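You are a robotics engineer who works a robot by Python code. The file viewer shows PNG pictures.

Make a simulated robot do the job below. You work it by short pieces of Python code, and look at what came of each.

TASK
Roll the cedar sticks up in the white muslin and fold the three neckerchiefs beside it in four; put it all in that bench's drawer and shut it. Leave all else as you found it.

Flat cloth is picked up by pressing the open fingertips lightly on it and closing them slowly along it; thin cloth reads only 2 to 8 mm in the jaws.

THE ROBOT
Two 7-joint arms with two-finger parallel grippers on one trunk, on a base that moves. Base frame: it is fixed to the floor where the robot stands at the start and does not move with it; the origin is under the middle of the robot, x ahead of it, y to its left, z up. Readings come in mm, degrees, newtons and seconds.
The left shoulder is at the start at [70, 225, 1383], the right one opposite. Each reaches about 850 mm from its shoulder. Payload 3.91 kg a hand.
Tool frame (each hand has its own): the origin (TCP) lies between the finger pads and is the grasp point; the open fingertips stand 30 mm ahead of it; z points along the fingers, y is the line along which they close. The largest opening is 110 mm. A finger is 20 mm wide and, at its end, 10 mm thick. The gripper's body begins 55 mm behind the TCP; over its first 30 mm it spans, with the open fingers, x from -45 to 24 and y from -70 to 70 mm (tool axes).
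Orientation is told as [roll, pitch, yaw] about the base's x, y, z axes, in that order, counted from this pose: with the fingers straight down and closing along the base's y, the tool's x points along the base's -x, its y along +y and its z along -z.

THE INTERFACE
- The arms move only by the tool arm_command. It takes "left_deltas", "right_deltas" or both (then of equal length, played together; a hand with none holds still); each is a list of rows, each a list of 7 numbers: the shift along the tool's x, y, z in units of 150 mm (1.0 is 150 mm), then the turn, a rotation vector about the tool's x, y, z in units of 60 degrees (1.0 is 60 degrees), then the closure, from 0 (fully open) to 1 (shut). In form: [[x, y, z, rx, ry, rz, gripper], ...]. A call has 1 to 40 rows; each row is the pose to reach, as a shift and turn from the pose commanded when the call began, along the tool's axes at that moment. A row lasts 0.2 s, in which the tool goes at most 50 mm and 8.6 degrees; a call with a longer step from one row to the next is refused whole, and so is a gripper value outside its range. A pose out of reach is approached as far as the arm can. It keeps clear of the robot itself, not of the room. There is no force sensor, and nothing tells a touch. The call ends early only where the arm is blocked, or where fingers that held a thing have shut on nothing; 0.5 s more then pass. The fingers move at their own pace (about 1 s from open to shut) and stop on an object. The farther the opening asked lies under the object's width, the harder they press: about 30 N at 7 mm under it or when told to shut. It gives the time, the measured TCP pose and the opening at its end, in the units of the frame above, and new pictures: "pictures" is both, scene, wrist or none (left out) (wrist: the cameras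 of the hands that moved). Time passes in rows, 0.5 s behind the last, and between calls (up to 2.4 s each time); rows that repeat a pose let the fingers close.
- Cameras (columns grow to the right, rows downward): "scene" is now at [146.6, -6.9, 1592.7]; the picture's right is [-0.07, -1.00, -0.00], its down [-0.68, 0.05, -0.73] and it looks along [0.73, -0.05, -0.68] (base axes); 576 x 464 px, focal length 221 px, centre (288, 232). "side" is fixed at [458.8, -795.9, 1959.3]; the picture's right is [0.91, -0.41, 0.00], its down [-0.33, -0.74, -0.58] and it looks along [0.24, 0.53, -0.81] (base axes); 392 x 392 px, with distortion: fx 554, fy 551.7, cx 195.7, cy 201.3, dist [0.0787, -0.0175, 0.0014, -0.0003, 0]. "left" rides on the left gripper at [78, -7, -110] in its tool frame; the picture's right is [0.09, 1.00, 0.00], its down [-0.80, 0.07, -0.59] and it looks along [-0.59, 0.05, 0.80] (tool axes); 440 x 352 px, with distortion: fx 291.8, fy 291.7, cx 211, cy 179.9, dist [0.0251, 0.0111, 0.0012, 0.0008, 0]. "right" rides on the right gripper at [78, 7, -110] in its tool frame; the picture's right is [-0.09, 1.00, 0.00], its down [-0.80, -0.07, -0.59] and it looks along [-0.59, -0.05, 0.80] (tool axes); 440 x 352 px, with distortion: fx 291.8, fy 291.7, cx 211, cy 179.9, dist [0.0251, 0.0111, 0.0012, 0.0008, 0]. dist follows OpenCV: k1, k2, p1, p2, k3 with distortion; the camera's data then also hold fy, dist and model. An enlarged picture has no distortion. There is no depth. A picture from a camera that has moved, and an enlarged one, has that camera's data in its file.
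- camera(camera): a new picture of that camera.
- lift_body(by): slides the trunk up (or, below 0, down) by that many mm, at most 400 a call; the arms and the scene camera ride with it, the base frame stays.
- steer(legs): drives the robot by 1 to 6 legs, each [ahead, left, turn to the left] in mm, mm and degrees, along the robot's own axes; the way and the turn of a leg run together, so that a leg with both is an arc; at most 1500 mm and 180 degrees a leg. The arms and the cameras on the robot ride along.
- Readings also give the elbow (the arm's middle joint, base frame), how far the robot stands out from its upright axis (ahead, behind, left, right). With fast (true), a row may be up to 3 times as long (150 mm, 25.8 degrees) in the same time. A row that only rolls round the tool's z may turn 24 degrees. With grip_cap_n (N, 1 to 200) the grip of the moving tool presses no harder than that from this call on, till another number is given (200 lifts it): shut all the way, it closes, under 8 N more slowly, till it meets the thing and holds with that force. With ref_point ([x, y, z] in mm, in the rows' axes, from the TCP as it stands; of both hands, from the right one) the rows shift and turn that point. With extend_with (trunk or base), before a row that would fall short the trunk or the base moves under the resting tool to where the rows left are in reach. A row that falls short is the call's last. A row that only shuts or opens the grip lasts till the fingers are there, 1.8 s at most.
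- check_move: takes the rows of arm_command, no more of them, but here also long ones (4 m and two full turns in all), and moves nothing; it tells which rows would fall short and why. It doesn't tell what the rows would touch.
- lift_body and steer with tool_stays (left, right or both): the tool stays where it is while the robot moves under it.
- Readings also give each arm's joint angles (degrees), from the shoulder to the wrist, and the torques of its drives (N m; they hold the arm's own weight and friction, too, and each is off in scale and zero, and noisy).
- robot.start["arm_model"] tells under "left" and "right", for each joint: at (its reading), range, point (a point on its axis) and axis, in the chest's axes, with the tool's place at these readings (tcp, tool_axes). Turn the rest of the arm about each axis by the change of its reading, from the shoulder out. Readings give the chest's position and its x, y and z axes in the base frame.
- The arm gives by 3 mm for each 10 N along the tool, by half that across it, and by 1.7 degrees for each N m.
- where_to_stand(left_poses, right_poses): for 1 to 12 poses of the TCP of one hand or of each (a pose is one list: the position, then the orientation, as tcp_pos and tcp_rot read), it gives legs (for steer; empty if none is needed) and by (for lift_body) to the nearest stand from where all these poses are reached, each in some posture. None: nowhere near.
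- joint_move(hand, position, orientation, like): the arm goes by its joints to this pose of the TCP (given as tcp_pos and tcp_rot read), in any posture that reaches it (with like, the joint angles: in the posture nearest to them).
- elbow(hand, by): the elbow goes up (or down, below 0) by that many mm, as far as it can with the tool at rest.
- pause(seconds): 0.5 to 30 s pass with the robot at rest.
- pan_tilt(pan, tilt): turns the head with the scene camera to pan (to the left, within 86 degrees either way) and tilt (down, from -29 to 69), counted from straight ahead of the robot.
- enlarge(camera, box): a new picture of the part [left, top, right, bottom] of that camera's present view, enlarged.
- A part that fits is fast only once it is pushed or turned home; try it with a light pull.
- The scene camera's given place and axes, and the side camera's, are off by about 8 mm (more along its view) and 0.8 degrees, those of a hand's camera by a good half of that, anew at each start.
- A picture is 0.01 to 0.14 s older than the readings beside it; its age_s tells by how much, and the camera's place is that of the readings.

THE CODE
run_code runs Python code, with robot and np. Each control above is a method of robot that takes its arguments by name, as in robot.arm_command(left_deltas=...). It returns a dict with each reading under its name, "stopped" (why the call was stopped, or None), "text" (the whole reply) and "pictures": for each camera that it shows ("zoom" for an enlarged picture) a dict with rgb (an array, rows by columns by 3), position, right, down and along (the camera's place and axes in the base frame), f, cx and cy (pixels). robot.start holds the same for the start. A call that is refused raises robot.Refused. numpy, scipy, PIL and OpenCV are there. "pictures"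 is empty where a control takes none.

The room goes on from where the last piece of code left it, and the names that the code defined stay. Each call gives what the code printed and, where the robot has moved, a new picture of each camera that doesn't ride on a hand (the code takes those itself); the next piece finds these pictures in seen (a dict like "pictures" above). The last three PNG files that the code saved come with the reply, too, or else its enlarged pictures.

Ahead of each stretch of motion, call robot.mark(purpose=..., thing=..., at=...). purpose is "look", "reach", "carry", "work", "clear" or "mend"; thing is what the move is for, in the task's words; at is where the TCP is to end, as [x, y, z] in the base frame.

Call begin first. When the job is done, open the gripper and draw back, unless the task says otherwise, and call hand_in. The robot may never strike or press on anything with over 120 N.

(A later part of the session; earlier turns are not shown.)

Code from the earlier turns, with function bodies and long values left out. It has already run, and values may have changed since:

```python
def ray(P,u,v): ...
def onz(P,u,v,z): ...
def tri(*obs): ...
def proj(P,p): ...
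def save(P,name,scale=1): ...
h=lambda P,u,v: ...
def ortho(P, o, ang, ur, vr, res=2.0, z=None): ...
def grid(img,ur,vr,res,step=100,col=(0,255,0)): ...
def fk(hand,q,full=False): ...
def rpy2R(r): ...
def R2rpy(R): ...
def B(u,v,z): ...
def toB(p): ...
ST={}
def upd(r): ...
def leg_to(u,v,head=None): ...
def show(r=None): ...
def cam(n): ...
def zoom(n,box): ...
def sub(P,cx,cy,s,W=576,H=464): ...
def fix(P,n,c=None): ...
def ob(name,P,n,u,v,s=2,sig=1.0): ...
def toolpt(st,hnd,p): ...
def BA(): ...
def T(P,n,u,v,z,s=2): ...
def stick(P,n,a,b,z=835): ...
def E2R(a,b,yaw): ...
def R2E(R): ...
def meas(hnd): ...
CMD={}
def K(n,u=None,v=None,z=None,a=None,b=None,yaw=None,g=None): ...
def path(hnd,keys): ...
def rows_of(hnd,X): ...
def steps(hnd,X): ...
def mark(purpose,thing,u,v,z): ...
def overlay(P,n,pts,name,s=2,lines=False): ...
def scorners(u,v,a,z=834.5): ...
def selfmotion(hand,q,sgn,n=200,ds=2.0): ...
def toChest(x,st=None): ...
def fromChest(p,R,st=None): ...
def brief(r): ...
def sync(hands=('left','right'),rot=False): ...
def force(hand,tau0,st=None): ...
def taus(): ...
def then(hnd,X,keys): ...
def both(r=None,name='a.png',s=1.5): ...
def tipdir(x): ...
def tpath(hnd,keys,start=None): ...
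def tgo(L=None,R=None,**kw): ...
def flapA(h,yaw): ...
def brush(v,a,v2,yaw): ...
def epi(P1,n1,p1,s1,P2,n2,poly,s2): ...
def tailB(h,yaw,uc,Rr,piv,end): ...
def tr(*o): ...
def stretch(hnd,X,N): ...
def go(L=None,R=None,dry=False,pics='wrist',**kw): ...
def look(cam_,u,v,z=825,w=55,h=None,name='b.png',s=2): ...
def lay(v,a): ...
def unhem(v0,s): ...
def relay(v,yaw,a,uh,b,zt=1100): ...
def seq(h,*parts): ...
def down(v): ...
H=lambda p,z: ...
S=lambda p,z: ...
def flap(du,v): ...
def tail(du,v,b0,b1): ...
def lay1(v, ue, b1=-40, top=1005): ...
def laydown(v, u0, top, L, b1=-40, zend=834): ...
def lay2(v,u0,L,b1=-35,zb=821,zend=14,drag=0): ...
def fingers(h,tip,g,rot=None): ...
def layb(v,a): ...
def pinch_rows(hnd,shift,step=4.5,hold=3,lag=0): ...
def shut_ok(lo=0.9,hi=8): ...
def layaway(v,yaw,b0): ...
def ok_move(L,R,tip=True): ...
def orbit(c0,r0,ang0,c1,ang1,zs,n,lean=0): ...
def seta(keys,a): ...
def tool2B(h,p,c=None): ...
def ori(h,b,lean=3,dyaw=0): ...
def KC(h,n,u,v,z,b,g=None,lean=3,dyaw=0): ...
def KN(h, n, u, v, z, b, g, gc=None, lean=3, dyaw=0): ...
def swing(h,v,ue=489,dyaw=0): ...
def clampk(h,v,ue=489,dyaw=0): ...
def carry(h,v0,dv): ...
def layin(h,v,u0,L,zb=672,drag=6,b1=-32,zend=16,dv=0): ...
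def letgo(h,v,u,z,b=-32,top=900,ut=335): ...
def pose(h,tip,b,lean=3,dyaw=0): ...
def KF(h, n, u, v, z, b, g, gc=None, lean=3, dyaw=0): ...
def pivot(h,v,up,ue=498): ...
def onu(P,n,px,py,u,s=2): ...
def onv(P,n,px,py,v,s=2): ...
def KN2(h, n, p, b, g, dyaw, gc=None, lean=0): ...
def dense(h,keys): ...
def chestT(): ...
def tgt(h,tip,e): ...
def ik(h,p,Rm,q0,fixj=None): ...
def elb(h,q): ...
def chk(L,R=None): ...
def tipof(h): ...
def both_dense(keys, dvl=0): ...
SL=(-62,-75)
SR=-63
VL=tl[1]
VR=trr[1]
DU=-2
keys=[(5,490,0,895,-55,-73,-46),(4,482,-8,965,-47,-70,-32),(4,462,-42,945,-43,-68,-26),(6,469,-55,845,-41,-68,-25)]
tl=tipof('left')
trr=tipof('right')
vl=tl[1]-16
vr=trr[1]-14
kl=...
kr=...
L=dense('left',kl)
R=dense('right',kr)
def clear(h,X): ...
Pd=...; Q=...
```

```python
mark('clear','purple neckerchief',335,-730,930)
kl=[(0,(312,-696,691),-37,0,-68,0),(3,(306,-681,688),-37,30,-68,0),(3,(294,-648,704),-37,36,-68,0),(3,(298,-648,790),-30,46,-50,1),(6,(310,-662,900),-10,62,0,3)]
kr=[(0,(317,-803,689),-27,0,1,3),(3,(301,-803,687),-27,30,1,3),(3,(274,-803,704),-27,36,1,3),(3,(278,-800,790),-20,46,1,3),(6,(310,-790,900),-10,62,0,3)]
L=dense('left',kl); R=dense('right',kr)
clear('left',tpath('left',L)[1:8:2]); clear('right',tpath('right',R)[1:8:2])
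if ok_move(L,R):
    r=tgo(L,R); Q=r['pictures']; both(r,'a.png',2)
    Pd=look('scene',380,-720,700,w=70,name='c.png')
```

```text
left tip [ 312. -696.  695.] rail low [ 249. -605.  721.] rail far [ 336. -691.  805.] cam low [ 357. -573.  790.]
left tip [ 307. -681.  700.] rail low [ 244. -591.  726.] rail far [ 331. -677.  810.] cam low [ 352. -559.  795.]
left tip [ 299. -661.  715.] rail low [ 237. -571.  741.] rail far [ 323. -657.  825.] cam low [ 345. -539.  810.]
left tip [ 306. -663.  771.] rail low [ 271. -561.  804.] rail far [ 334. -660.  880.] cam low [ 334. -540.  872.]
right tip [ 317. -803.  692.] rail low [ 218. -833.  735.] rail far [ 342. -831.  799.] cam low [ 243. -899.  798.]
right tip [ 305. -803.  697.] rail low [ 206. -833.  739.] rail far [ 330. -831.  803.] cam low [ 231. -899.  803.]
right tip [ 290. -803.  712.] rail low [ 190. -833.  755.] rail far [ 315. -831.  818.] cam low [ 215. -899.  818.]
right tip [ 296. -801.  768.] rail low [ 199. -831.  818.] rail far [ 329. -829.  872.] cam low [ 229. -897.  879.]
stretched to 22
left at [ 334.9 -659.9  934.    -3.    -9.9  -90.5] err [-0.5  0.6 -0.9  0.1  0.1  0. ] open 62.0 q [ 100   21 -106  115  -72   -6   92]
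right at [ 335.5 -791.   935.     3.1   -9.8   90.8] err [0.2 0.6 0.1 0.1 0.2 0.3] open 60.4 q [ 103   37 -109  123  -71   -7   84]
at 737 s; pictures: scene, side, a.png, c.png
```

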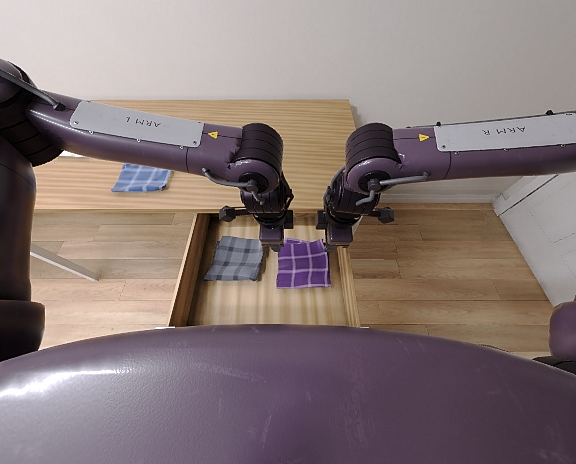

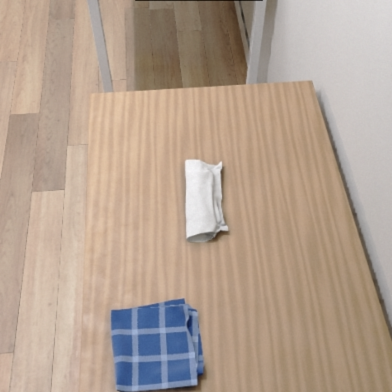

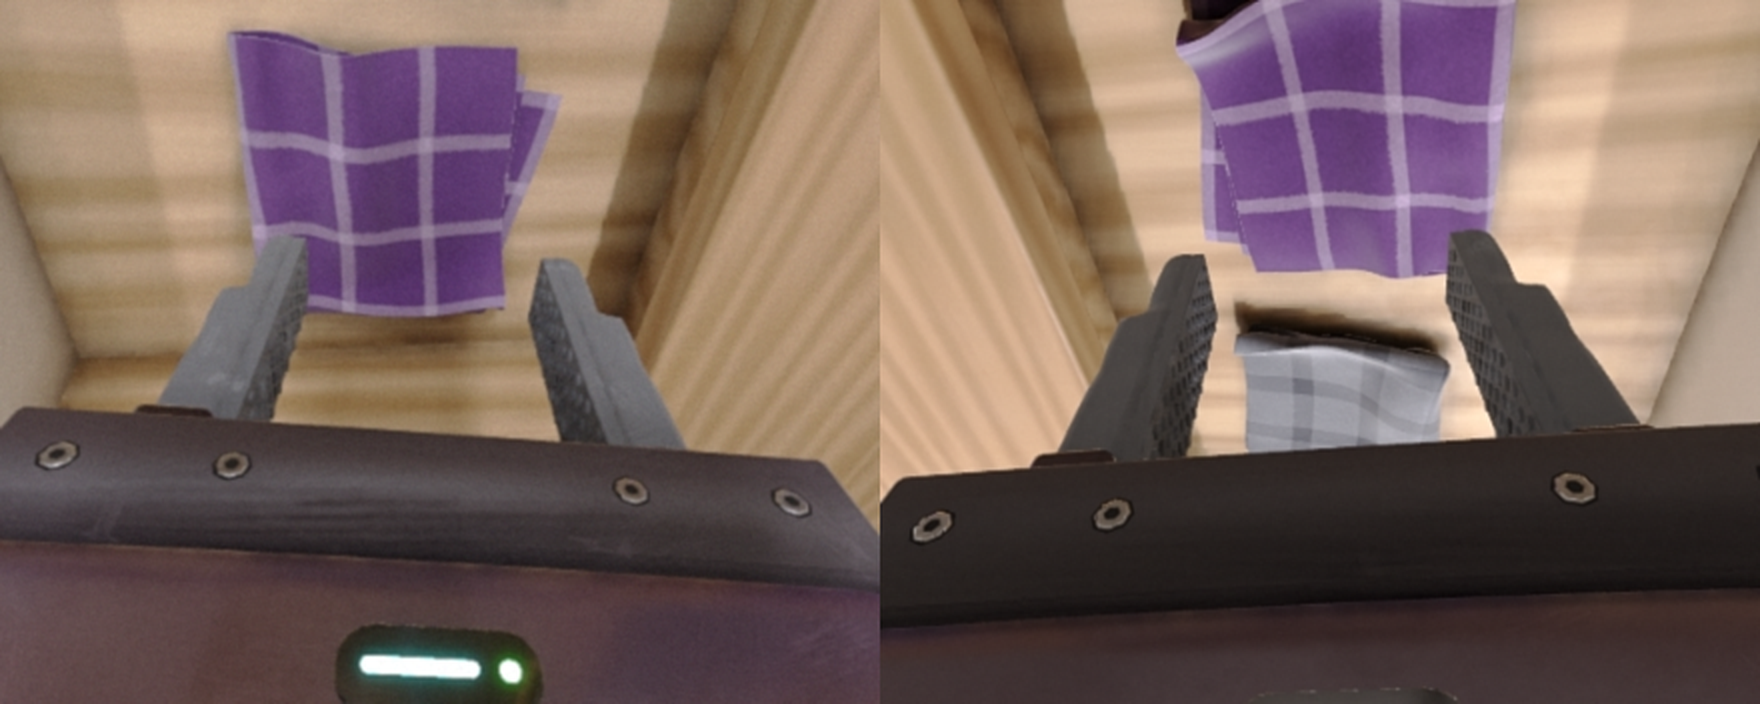

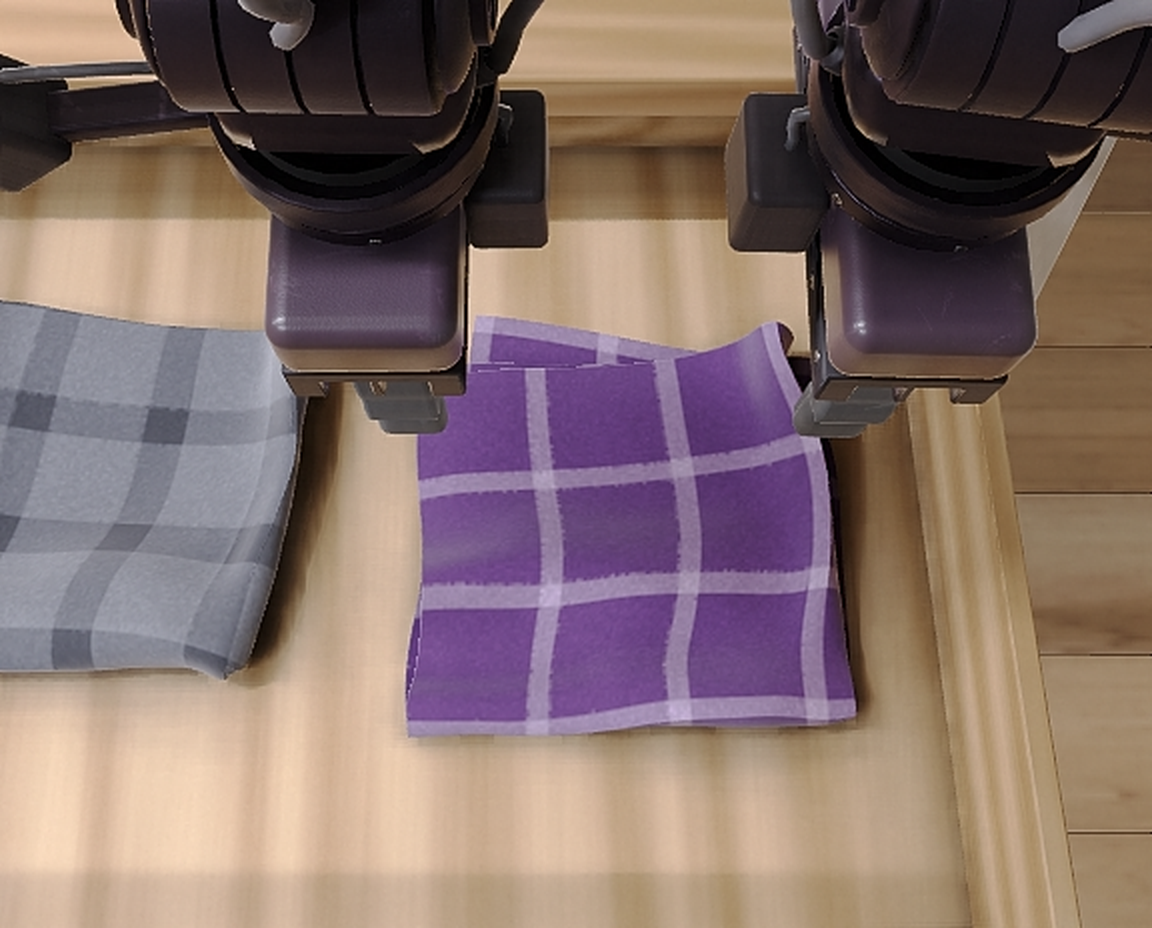

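```python
for p in [(408,735),(857,716),(475,317),(780,323)]: print(p,T(Pd,'scene',*p,678))
mark('reach','blue neckerchief',572,-167,902)
r=upd(robot.steer(legs=[leg_to(-40,-170)])); sync(rot=True); show()
L=[KC('left',8,566,-108,872,0,70,dyaw=2)]; R=[KC('right',8,575,-226,872,0,70,dyaw=2)]
if not r['stopped'] and ok_move(L,R):
    r=tgo(L,R); Q=r['pictures']; both(r,'a.png',2)
    Pd=look('scene',600,-165,830,w=55,name='c.png')
    Ps=look('side',640,-150,830,w=65,name='b.png')
```

```text
(408, 735) [ 270.5 -649.2  678. ]
(857, 716) [ 280.9 -833.2  678. ]
(475, 317) [ 466.9 -672.2  678. ]
(780, 323) [ 465.5 -813.5  678. ]
left [ 369.1 -157.   934.4] [  9.9  -2.8 -91.1] open 62.0 q [ 100.   21. -106.  115.  -72.   -6.   92.] elb [ 316.  134. 1270.]
right [ 367.6 -288.2  934.9] [-9.8 -3.1 90.2] open 60.4 q [ 103.   37. -109.  123.  -71.   -7.   84.] elb [ 276. -574. 1271.]
t 740.6 base [ -38.1 -180.9] -19.9 chest z 1222.3 stopped None
left at [ 566.5 -105.7  901.9   -3.2   -0.1  -88.2] err [ 0.5  0.8 -0.1 -0.2  0.  -0.2] open 70.3 q [  96    9 -114   57  -70   19   53]
right at [ 574.9 -226.4  902.8    2.7    0.1   92. ] err [-0.1  1.2  0.8 -0.3 -0.   0. ] open 69.3 q [  94    1 -116   48  -71   22   48]
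at 743 s; pictures: scene, side, a.png, c.png, b.png
```

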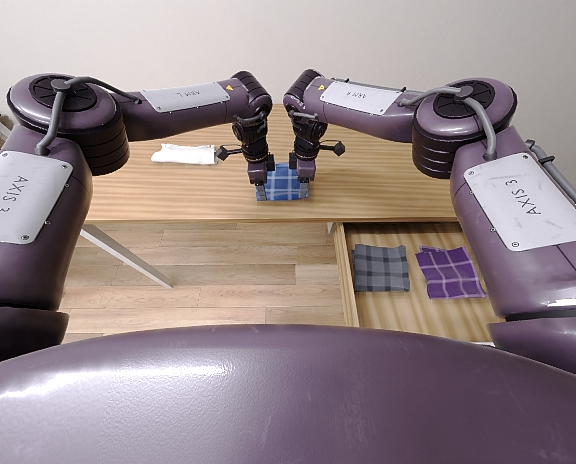

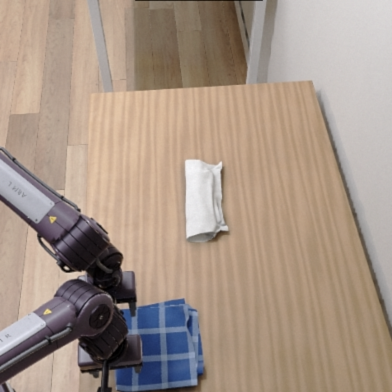

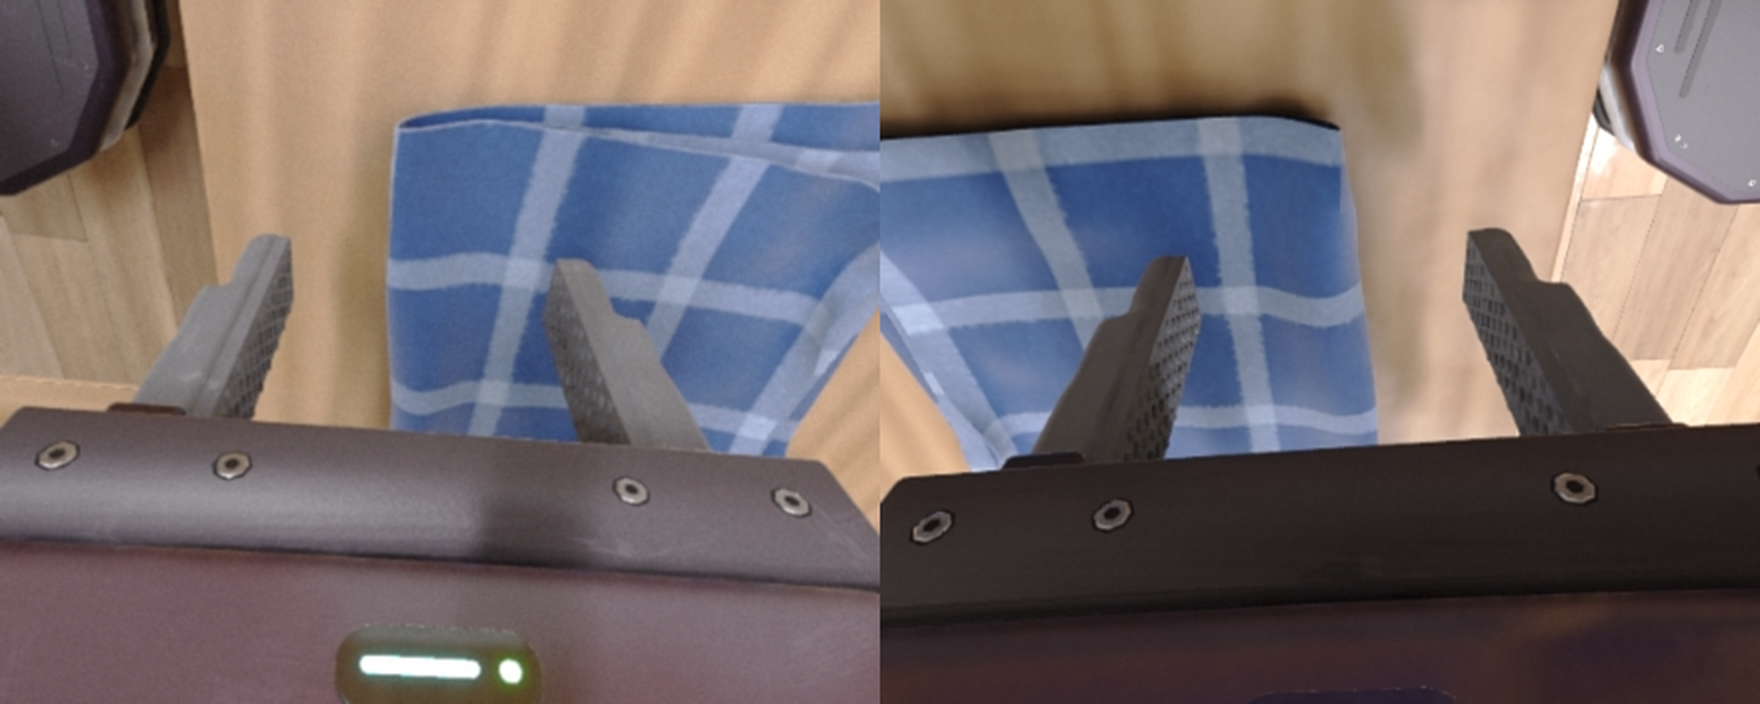

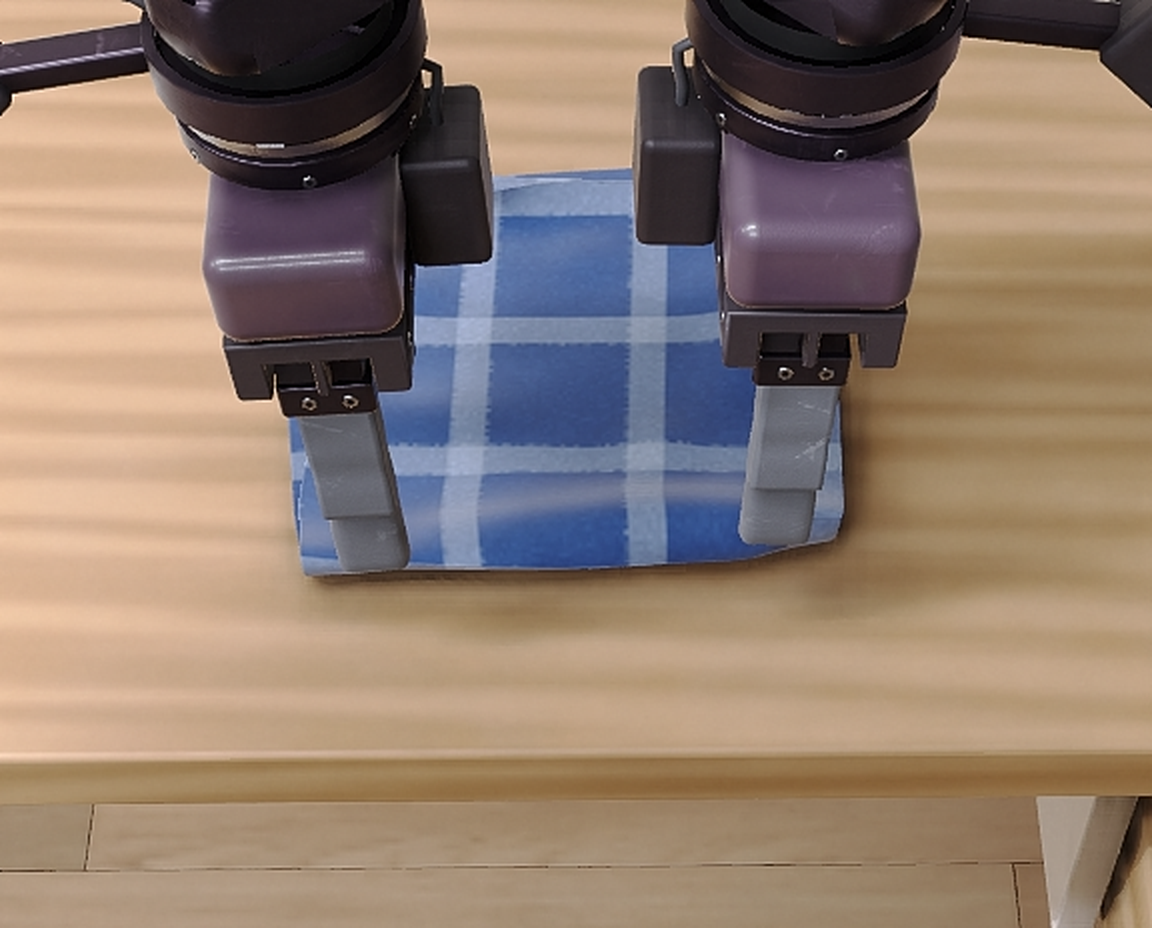

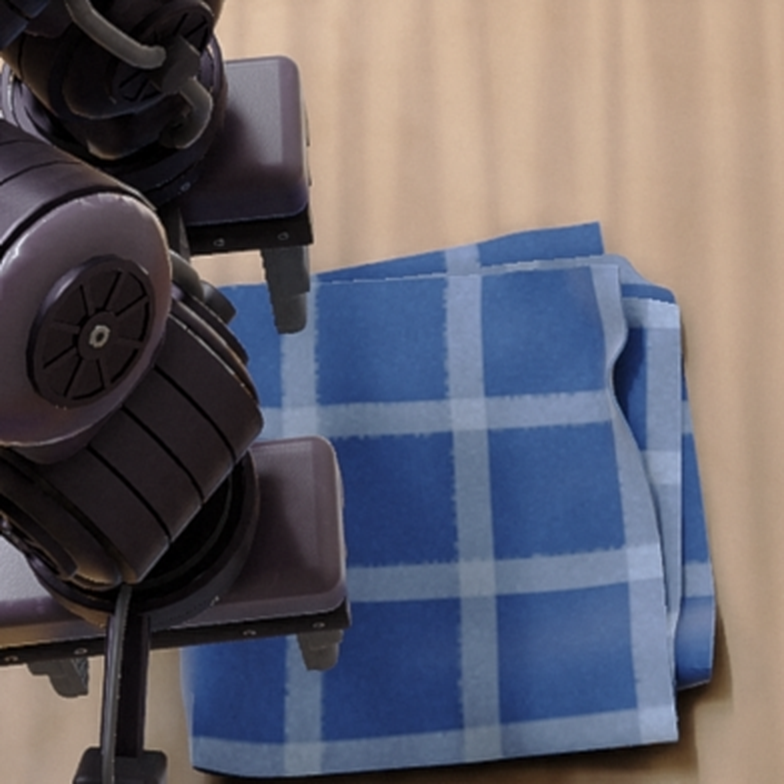

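```python
for p in [(398,126),(392,200),(390,270),(390,400),(500,118),(560,128)]: print('L',p,T(Q['left'],'left',*p,827))
for p in [(1339,128),(1348,200),(1362,290),(1376,420),(1220,118),(1020,130)]: print('R',p,T(Q['right'],'right',p[0]-880,p[1],828))
print('edge',T(Q['left'],'left',182,5,818),T(Q['left'],'left',216,250,818),T(Q['right'],'right',1614-880,20,818),T(Q['right'],'right',1557-880,270,818))
print(tr((Q['left'],'left',398,126,2),(Pd,'scene',306,574,2)),tr((Q['right'],'right',1339-880,128,2),(Pd,'scene',838,537,2)))
for p in [(600,222),(617,266),(680,305),(678,740),(712,682)]: print('S',p,T(Ps,'side',*p,826))
save(zoom('left',[180,30,300,126]),'a.png',2)
```

```text
L (398, 126) [556.5 -82.4 827. ]
L (392, 200) [ 556.7 -106.3  827. ]
L (390, 270) [ 558.3 -133.   827. ]
L (390, 400) [ 563.9 -197.2  827. ]
L (500, 118) [586.8 -76.4 827. ]
L (560, 128) [605.5 -77.2 827. ]
R (1339, 128) [ 569.9 -248.4  828. ]
R (1348, 200) [ 567.4 -226.1  828. ]
R (1362, 290) [ 562.7 -192.2  828. ]
R (1376, 420) [ 556.2 -126.8  828. ]
R (1220, 118) [ 604.3 -253.2  828. ]
R (1020, 130) [ 663.1 -252.7  828. ]
edge [493.1 -60.3 818. ] [ 494.1 -137.8  818. ] [ 493.9 -269.1  818. ] [ 491.5 -190.3  818. ]
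(array([555.7, -79.8, 830.8]), array([1.5, 1.5])) (array([ 570. , -249.4,  831. ]), array([0., 0.]))
S (600, 222) [718.7 -58.7 826. ]
S (617, 266) [723.8 -76.7 826. ]
S (680, 305) [745.7 -93.6 826. ]
S (678, 740) [ 733.  -250.4  826. ]
S (712, 682) [ 746.  -231.7  826. ]
at 743 s; pictures: a.png
```

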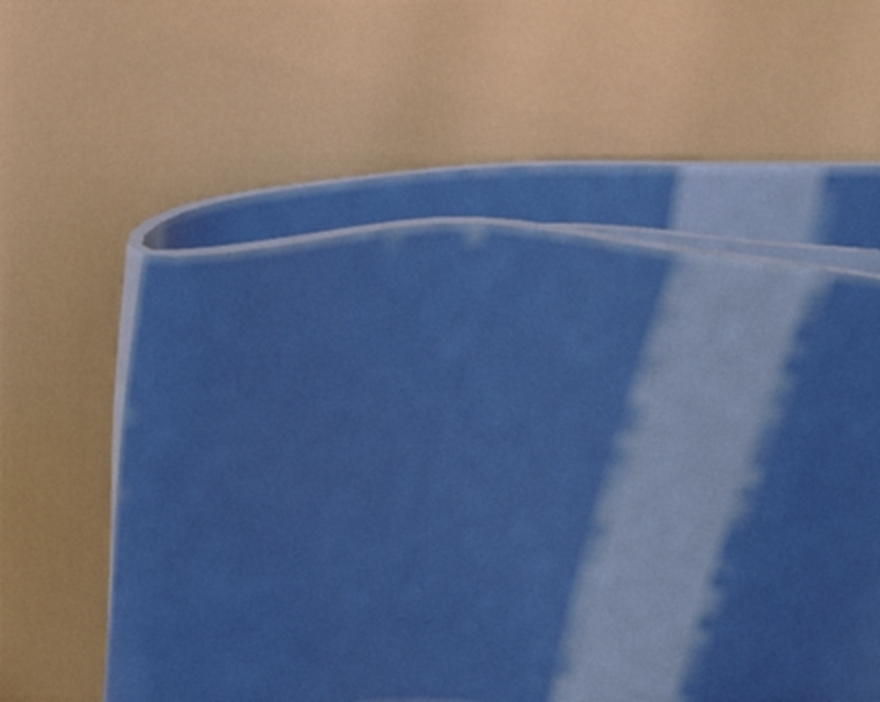

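```python
mark('reach','blue neckerchief',573,-167,852)
L=[KC('left',3,572,-110,836,0,70,dyaw=2),KC('left',2,572,-110,822.4,0,70,dyaw=2)]
R=[KC('right',3,575,-225,836,0,70,dyaw=2),KC('right',2,575,-225,822.4,0,70,dyaw=2)]
if ok_move(L,R):
    r=tgo(L,R); both(r,'b.png',1.5)
    ez=[meas(h)[2]-CMD[h][2] for h in('left','right')]; print(ez)
    if min(ez)>0.6:
        mark('work','blue neckerchief',462,-167,852)
        L=[KC('left',12,462.5,-110,822.4,0,70,dyaw=1)]; R=[KC('right',12,463,-225,822.4,0,70,dyaw=1)]
        if ok_move(L,R):
            r=tgo(L,R); Q=r['pictures']; both(r,'a.png',2)
            Pd=look('scene',540,-165,830,w=55,name='c.png')
```

```text
left at [ 572.2 -107.2  854.2   -3.1   -0.3  -88.1] err [ 0.3  1.2  1.8 -0.1 -0.2 -0.1] open 70.3 q [  90    6 -117   50  -66   18   51]
right at [ 574.8 -225.7  854.     2.7   -0.    92. ] err [-0.3  0.9  1.6 -0.3 -0.1  0. ] open 69.6 q [  89   -1 -118   43  -67   21   46]
[np.float64(1.8411139573629498), np.float64(1.6411139573629043)]
left at [ 463.6 -107.8  854.1   -3.2   -0.7  -88.8] err [ 1.1  0.6  1.7 -0.2 -0.6  0.2] open 70.6 q [  92   22 -112   87  -66    3   67]
right at [ 461.8 -225.6  853.7    2.7   -0.4   91. ] err [-1.2  1.   1.3 -0.3 -0.4  0. ] open 69.6 q [  91   16 -111   84  -67    4   66]
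at 748 s; pictures: scene, side, b.png, a.png, c.png
```

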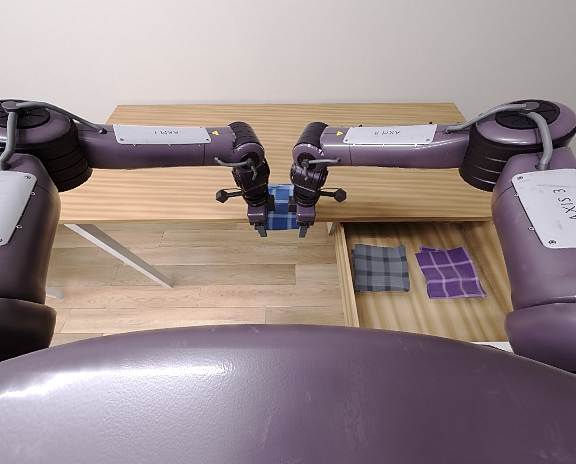

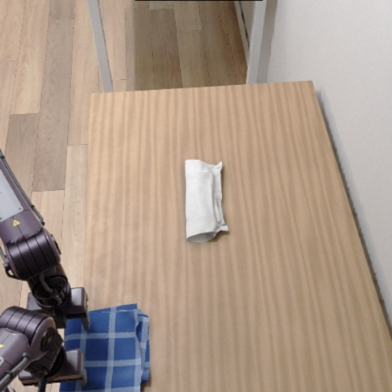

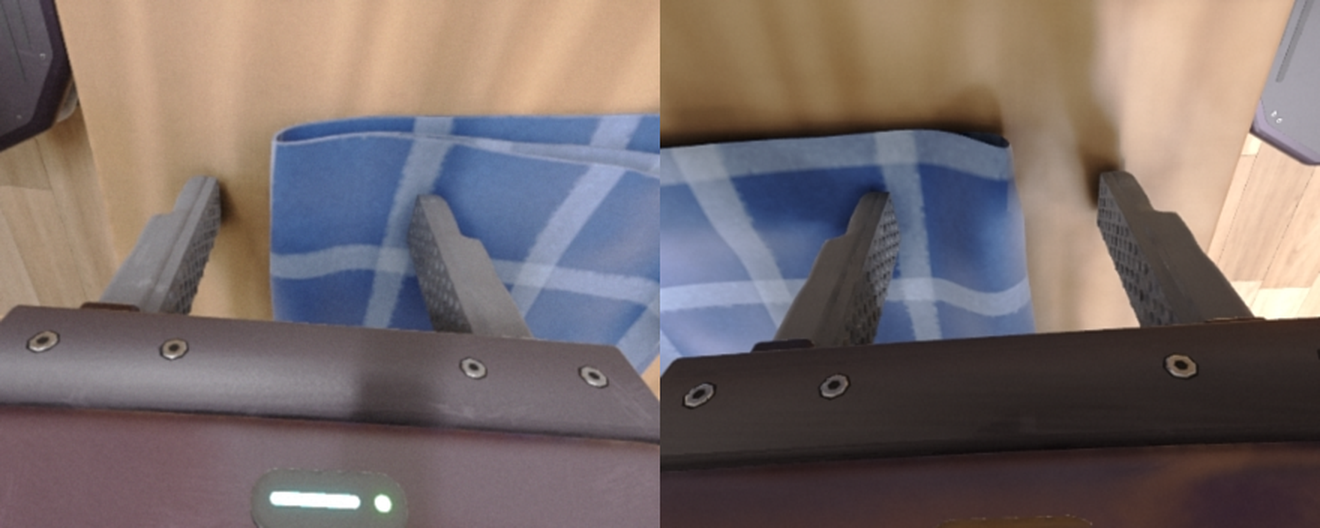

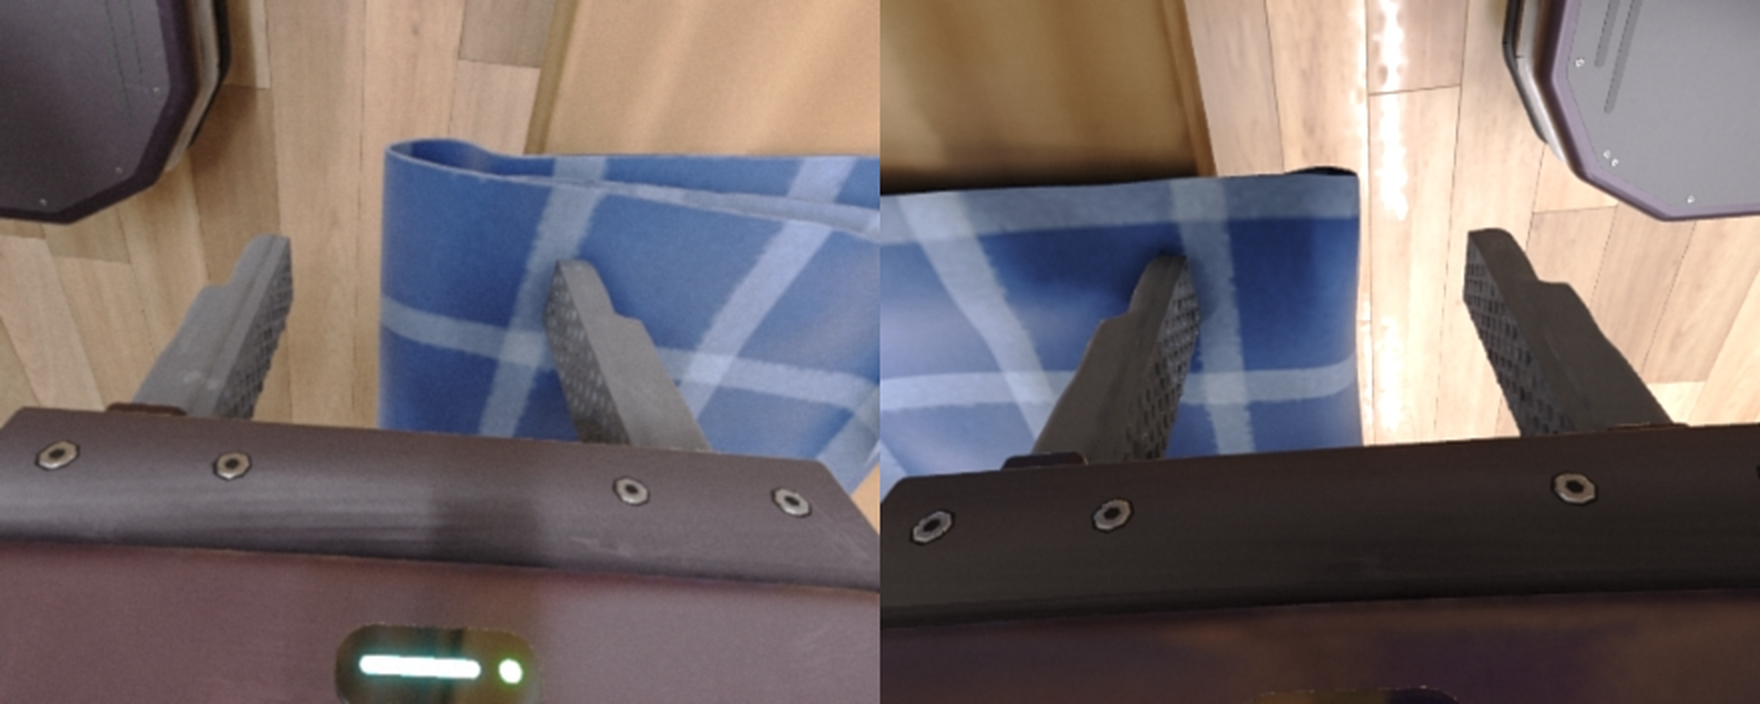

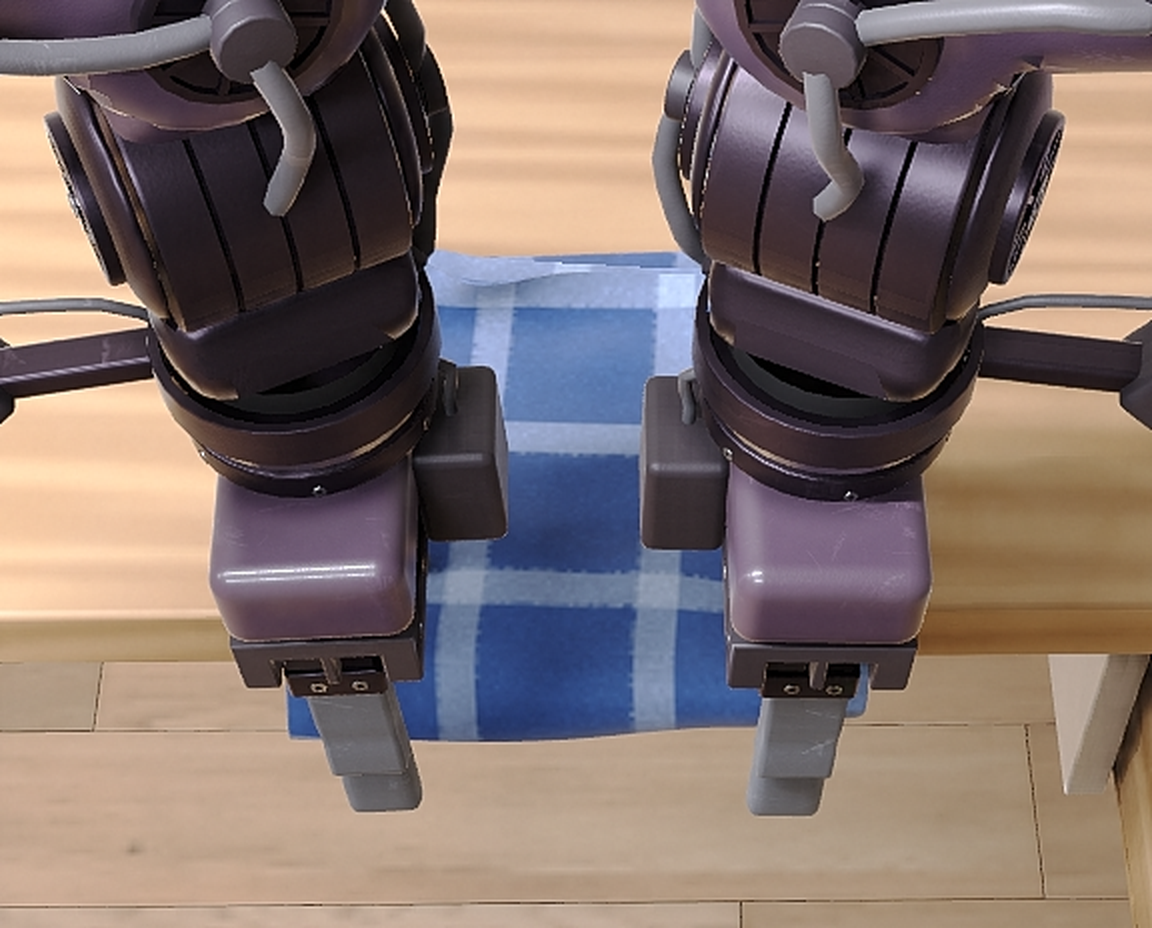

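```python
print(tr((Q['left'],'left',386,152,2),(Pd,'scene',289,738,2)),tr((Q['right'],'right',1358-880,176,2),(Pd,'scene',865,714,2)))
def pivot(h,v,up,ue=498,bf=-63):
    ks=[KF(h,1,up,v,824.5,-3,70,dyaw=1)]+[KF(h,1,up,v,825.5,max(b,bf),g,dyaw=1) for b,g in [(-9,69),(-17,68),(-25,66),(-33,64),(-41,62),(-49,59),(-56,55),(-61,50),(-63,44)]]
    ks+=[KF(h,1,up,v,825.5,bf,38,dyaw=1),KF(h,1,up-1,v,826,bf,32,dyaw=1),KF(h,1,ue+2,v,827,bf,26,dyaw=1),KF(h,1,ue,v,828,bf,20,dyaw=1),KF(h,1,ue-2,v,828,bf,14,dyaw=1),KF(h,1,ue-5,v,826,bf,6,gc=0,dyaw=1),KF(h,2,ue-5,v,826,bf,6,gc=0,dyaw=1)]
    return ks
R=pivot('right',-225,498,494)
kl=[(0,(427.5,-110.6,822.4),0,70,1,3),(4,(427.5,-110.6,822.4),0,70,1,3),(2,(425,-108,838),-3,70,0,3),(8,(432,-45,803),-45,76,-52,1),(4,(461,-58,772),-60,84,-75,0)]
L=dense('left',kl)
for x in tpath('left',L)[4:]:
    Rm=E2R(*x[3:6]); t=x[:3]+30*Rm[:,2]; print(np.round(t-Rm[:,1]*x[6]/2),np.round(t+Rm[:,1]*x[6]/2))
print(chk(L,R))
```

```text
(array([450.8, -77.9, 815.1]), array([1.8, 1.8])) (array([ 454.2, -250. ,  821.6]), array([0.2, 0.2]))
[ 426. -110.  830.] [ 496. -109.  831.]
[ 425. -108.  838.] [ 495. -108.  842.]
[ 425. -104.  837.] [ 495. -106.  844.]
[425. -96. 835.] [ 494. -104.  847.]
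[426. -86. 831.] [ 493. -101.  850.]
[427. -75. 826.] [489. -98. 853.]
[428. -64. 821.] [484. -95. 855.]
[429. -54. 815.] [477. -91. 857.]
[430. -47. 809.] [471. -88. 857.]
[432. -45. 803.] [465. -87. 857.]
[437. -47. 795.] [463. -90. 854.]
[447. -51. 785.] [466. -94. 850.]
[457. -56. 776.] [470. -97. 846.]
[461. -58. 772.] [472. -99. 845.]
OK
at 748 s; pictures: scene, side
```

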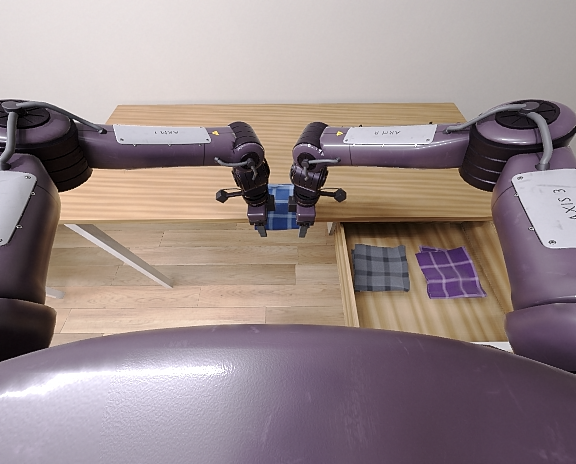

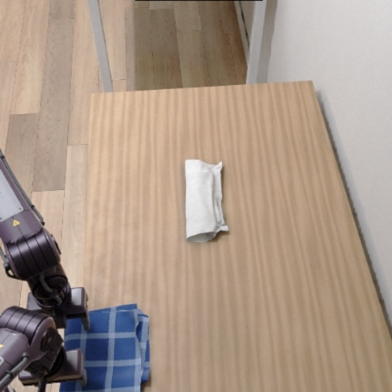

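```python
mark('reach','blue neckerchief',463,-225,837)
r=tgo(L,R); print(ST['right_opening']); Q={h:cam(h) for h in('left','right')}; both({'pictures':Q},'a.png',2)
Pd=look('scene',520,-150,830,w=55,name='c.png')
Ps=look('side',520,-130,830,w=55,name='b.png')
```

```text
stretched to 23
left at [ 459.6  -52.6  822.9  -59.2  -13.  -172.5] err [-0.1  0.6 -0.5 -0.1 -0.1 -0.1] open 84.5 q [  77   54 -124   92    4   26  -30]
right at [ 461.1 -226.3  836.8    8.1  -62.5   97.8] err [ 0.1  0.8 -0.1 -0.4  0.2 -0.2] open 9.6 q [  90   12 -139  107  -25  -75   72]
9.6
at 753 s; pictures: scene, side, a.png, c.png, b.png
```

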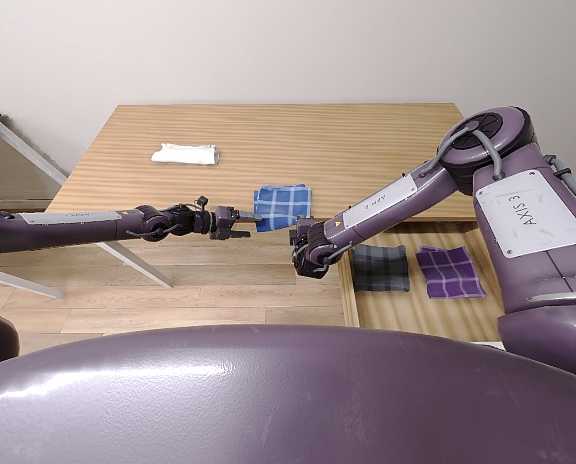

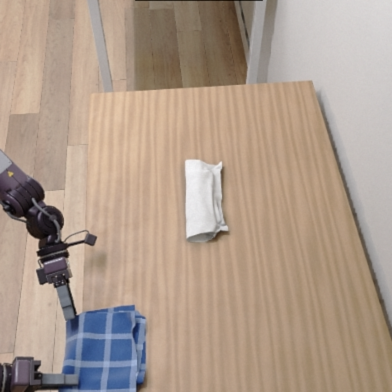

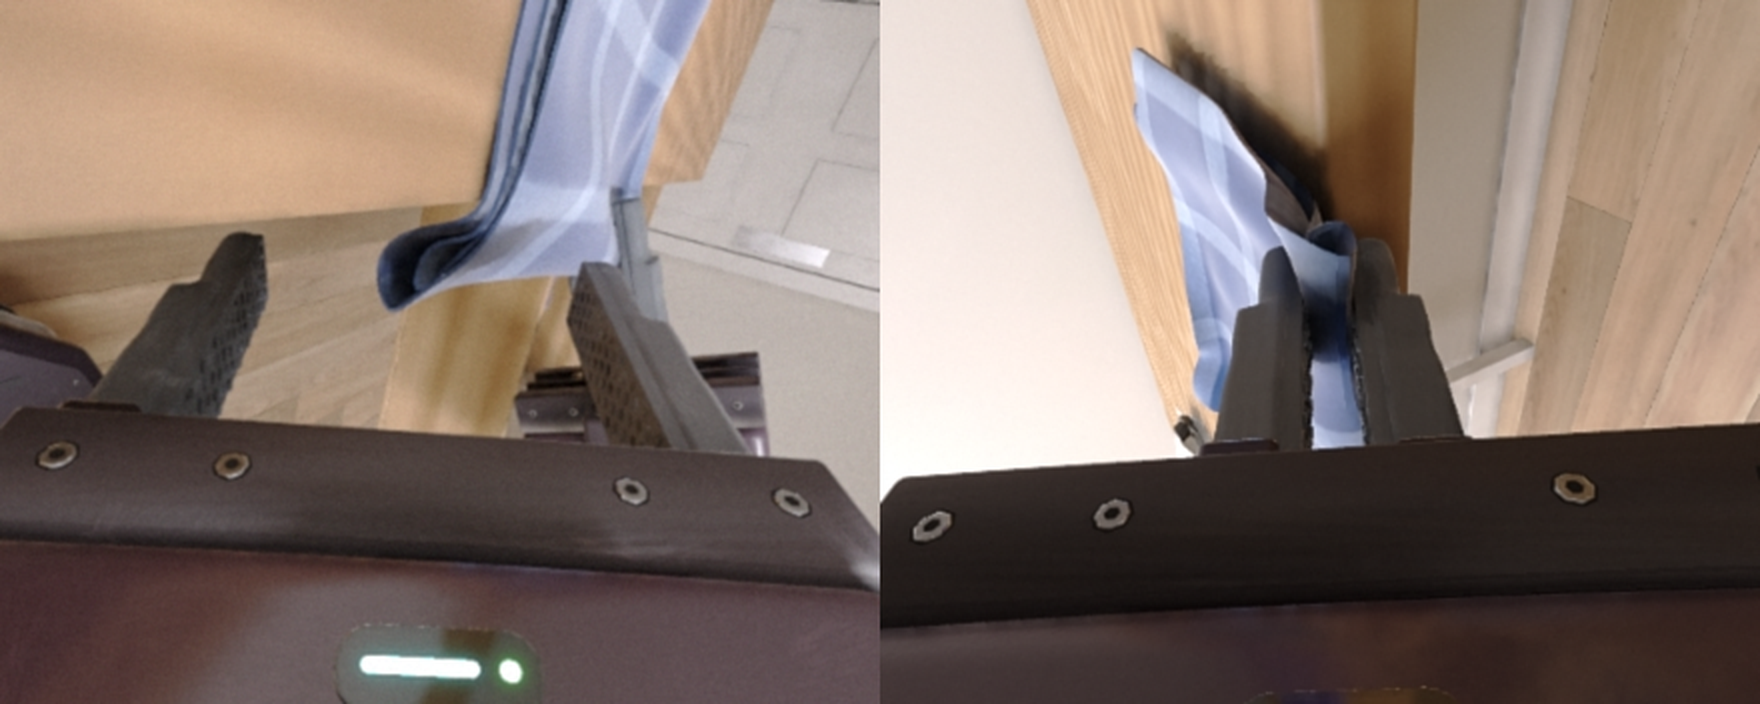

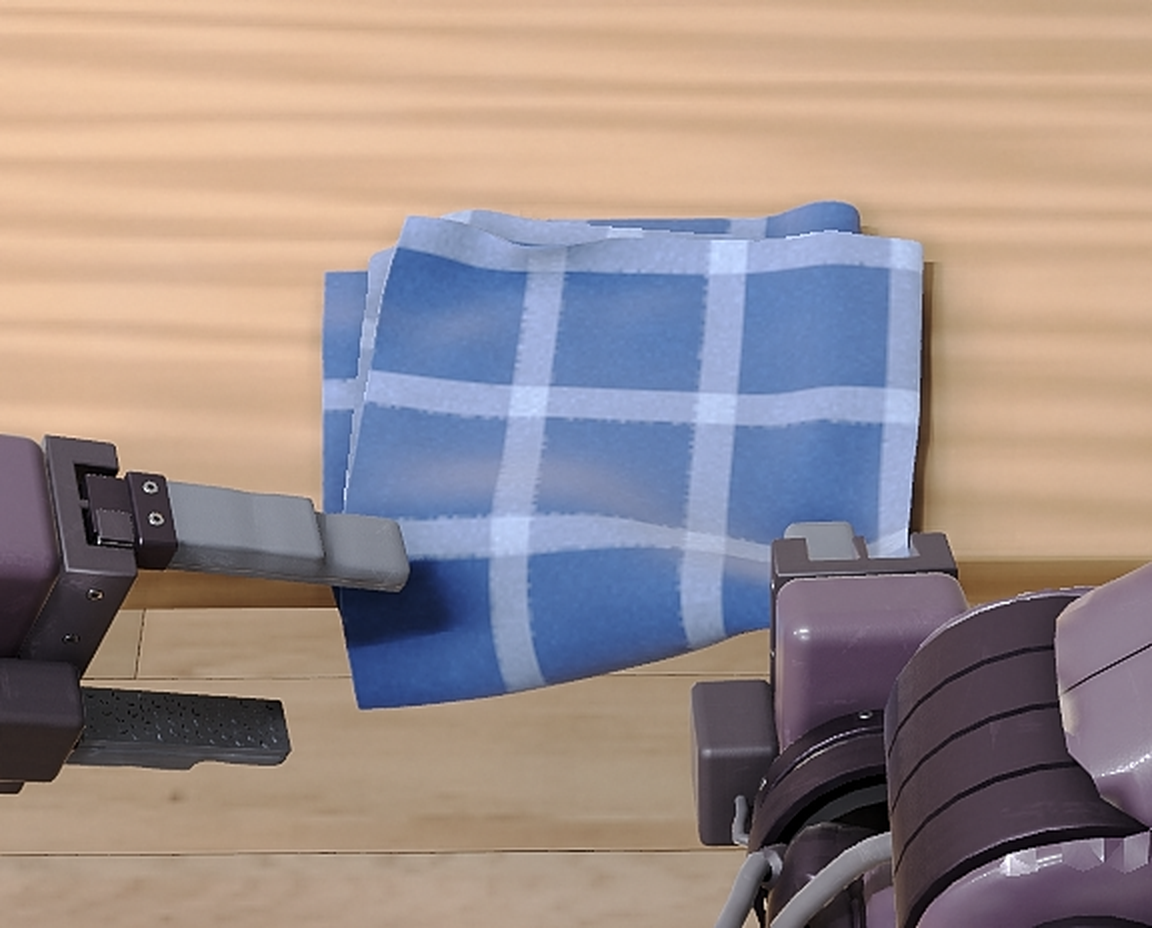

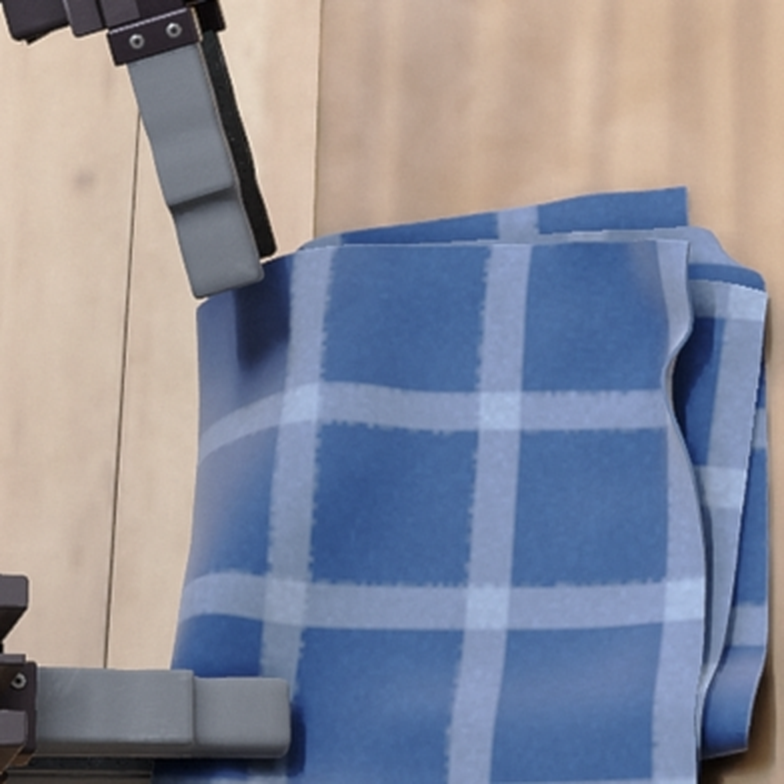

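```python
print(tr((Q['left'],'left',390,308,2),(Pd,'scene',358,708,2)))
print(tr((Q['left'],'left',390,308,2),(Ps,'side',198,305,2)))
for p in [(378,265),(392,238),(470,213),(416,270),(425,293),(440,238)]: print(p,onv(Q['left'],'left',*p,-78))
print(meas('left'),tipof('right'))
```

```text
(array([453. , -82.2, 797.8]), array([1.2, 1.2]))
(array([454. , -82.1, 798.7]), array([0.2, 0.2]))
(378, 265) [466.5 -78.  794.3]
(392, 238) [475.1 -78.  797. ]
(470, 213) [487.4 -78.  817.6]
(416, 270) [468.8 -78.  806.2]
(425, 293) [463.5 -78.  810.4]
(440, 238) [479.1 -78.  811.1]
[ 459.6  -52.6  822.9  -59.2  -13.  -172.5] [ 487.6 -225.   823.3]
at 753 s; pictures: none, as the robot has not moved
```

```python
mark('reach','blue neckerchief',470,-95,836)
kl=[(0,(461,-58,772),-60,84,-75,0),(2,(467,-76,765),-61,90,-75,0),(3,(479,-119,763),-61,90,-75,0),(2,(478,-120,776),-61,80,-75,0),(3,(473,-121,802),-61,50,-75,0),(4,(475,-122,818),-62,14,-75,0)]
L=dense('left',kl); k=KN2('left',1,(475,-122,820),-62,5,-75,gc=0); k[1][3:6]=L[-1][1][3:6]; L+=[k,(2,k[1])]
if ok_move(L,None):
    r=tgo(L,None); shut_ok(1.5,11); save(cam('left'),'a.png',2)
    Pd=look('scene',520,-150,830,w=55,name='c.png')
    Ps=look('side',520,-130,830,w=55,name='b.png')
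```

```text
left at [ 468.5  -97.   836.3  -61.5  -13.2 -172.8] err [ 0.1  0.6  0.  -0.3  0.   0. ] open 5.3 q [  76   50 -121   92    5   23  -27]
jaws [5.3, 9.6]
at 757 s; pictures: scene, side, a.png, c.png, b.png
```

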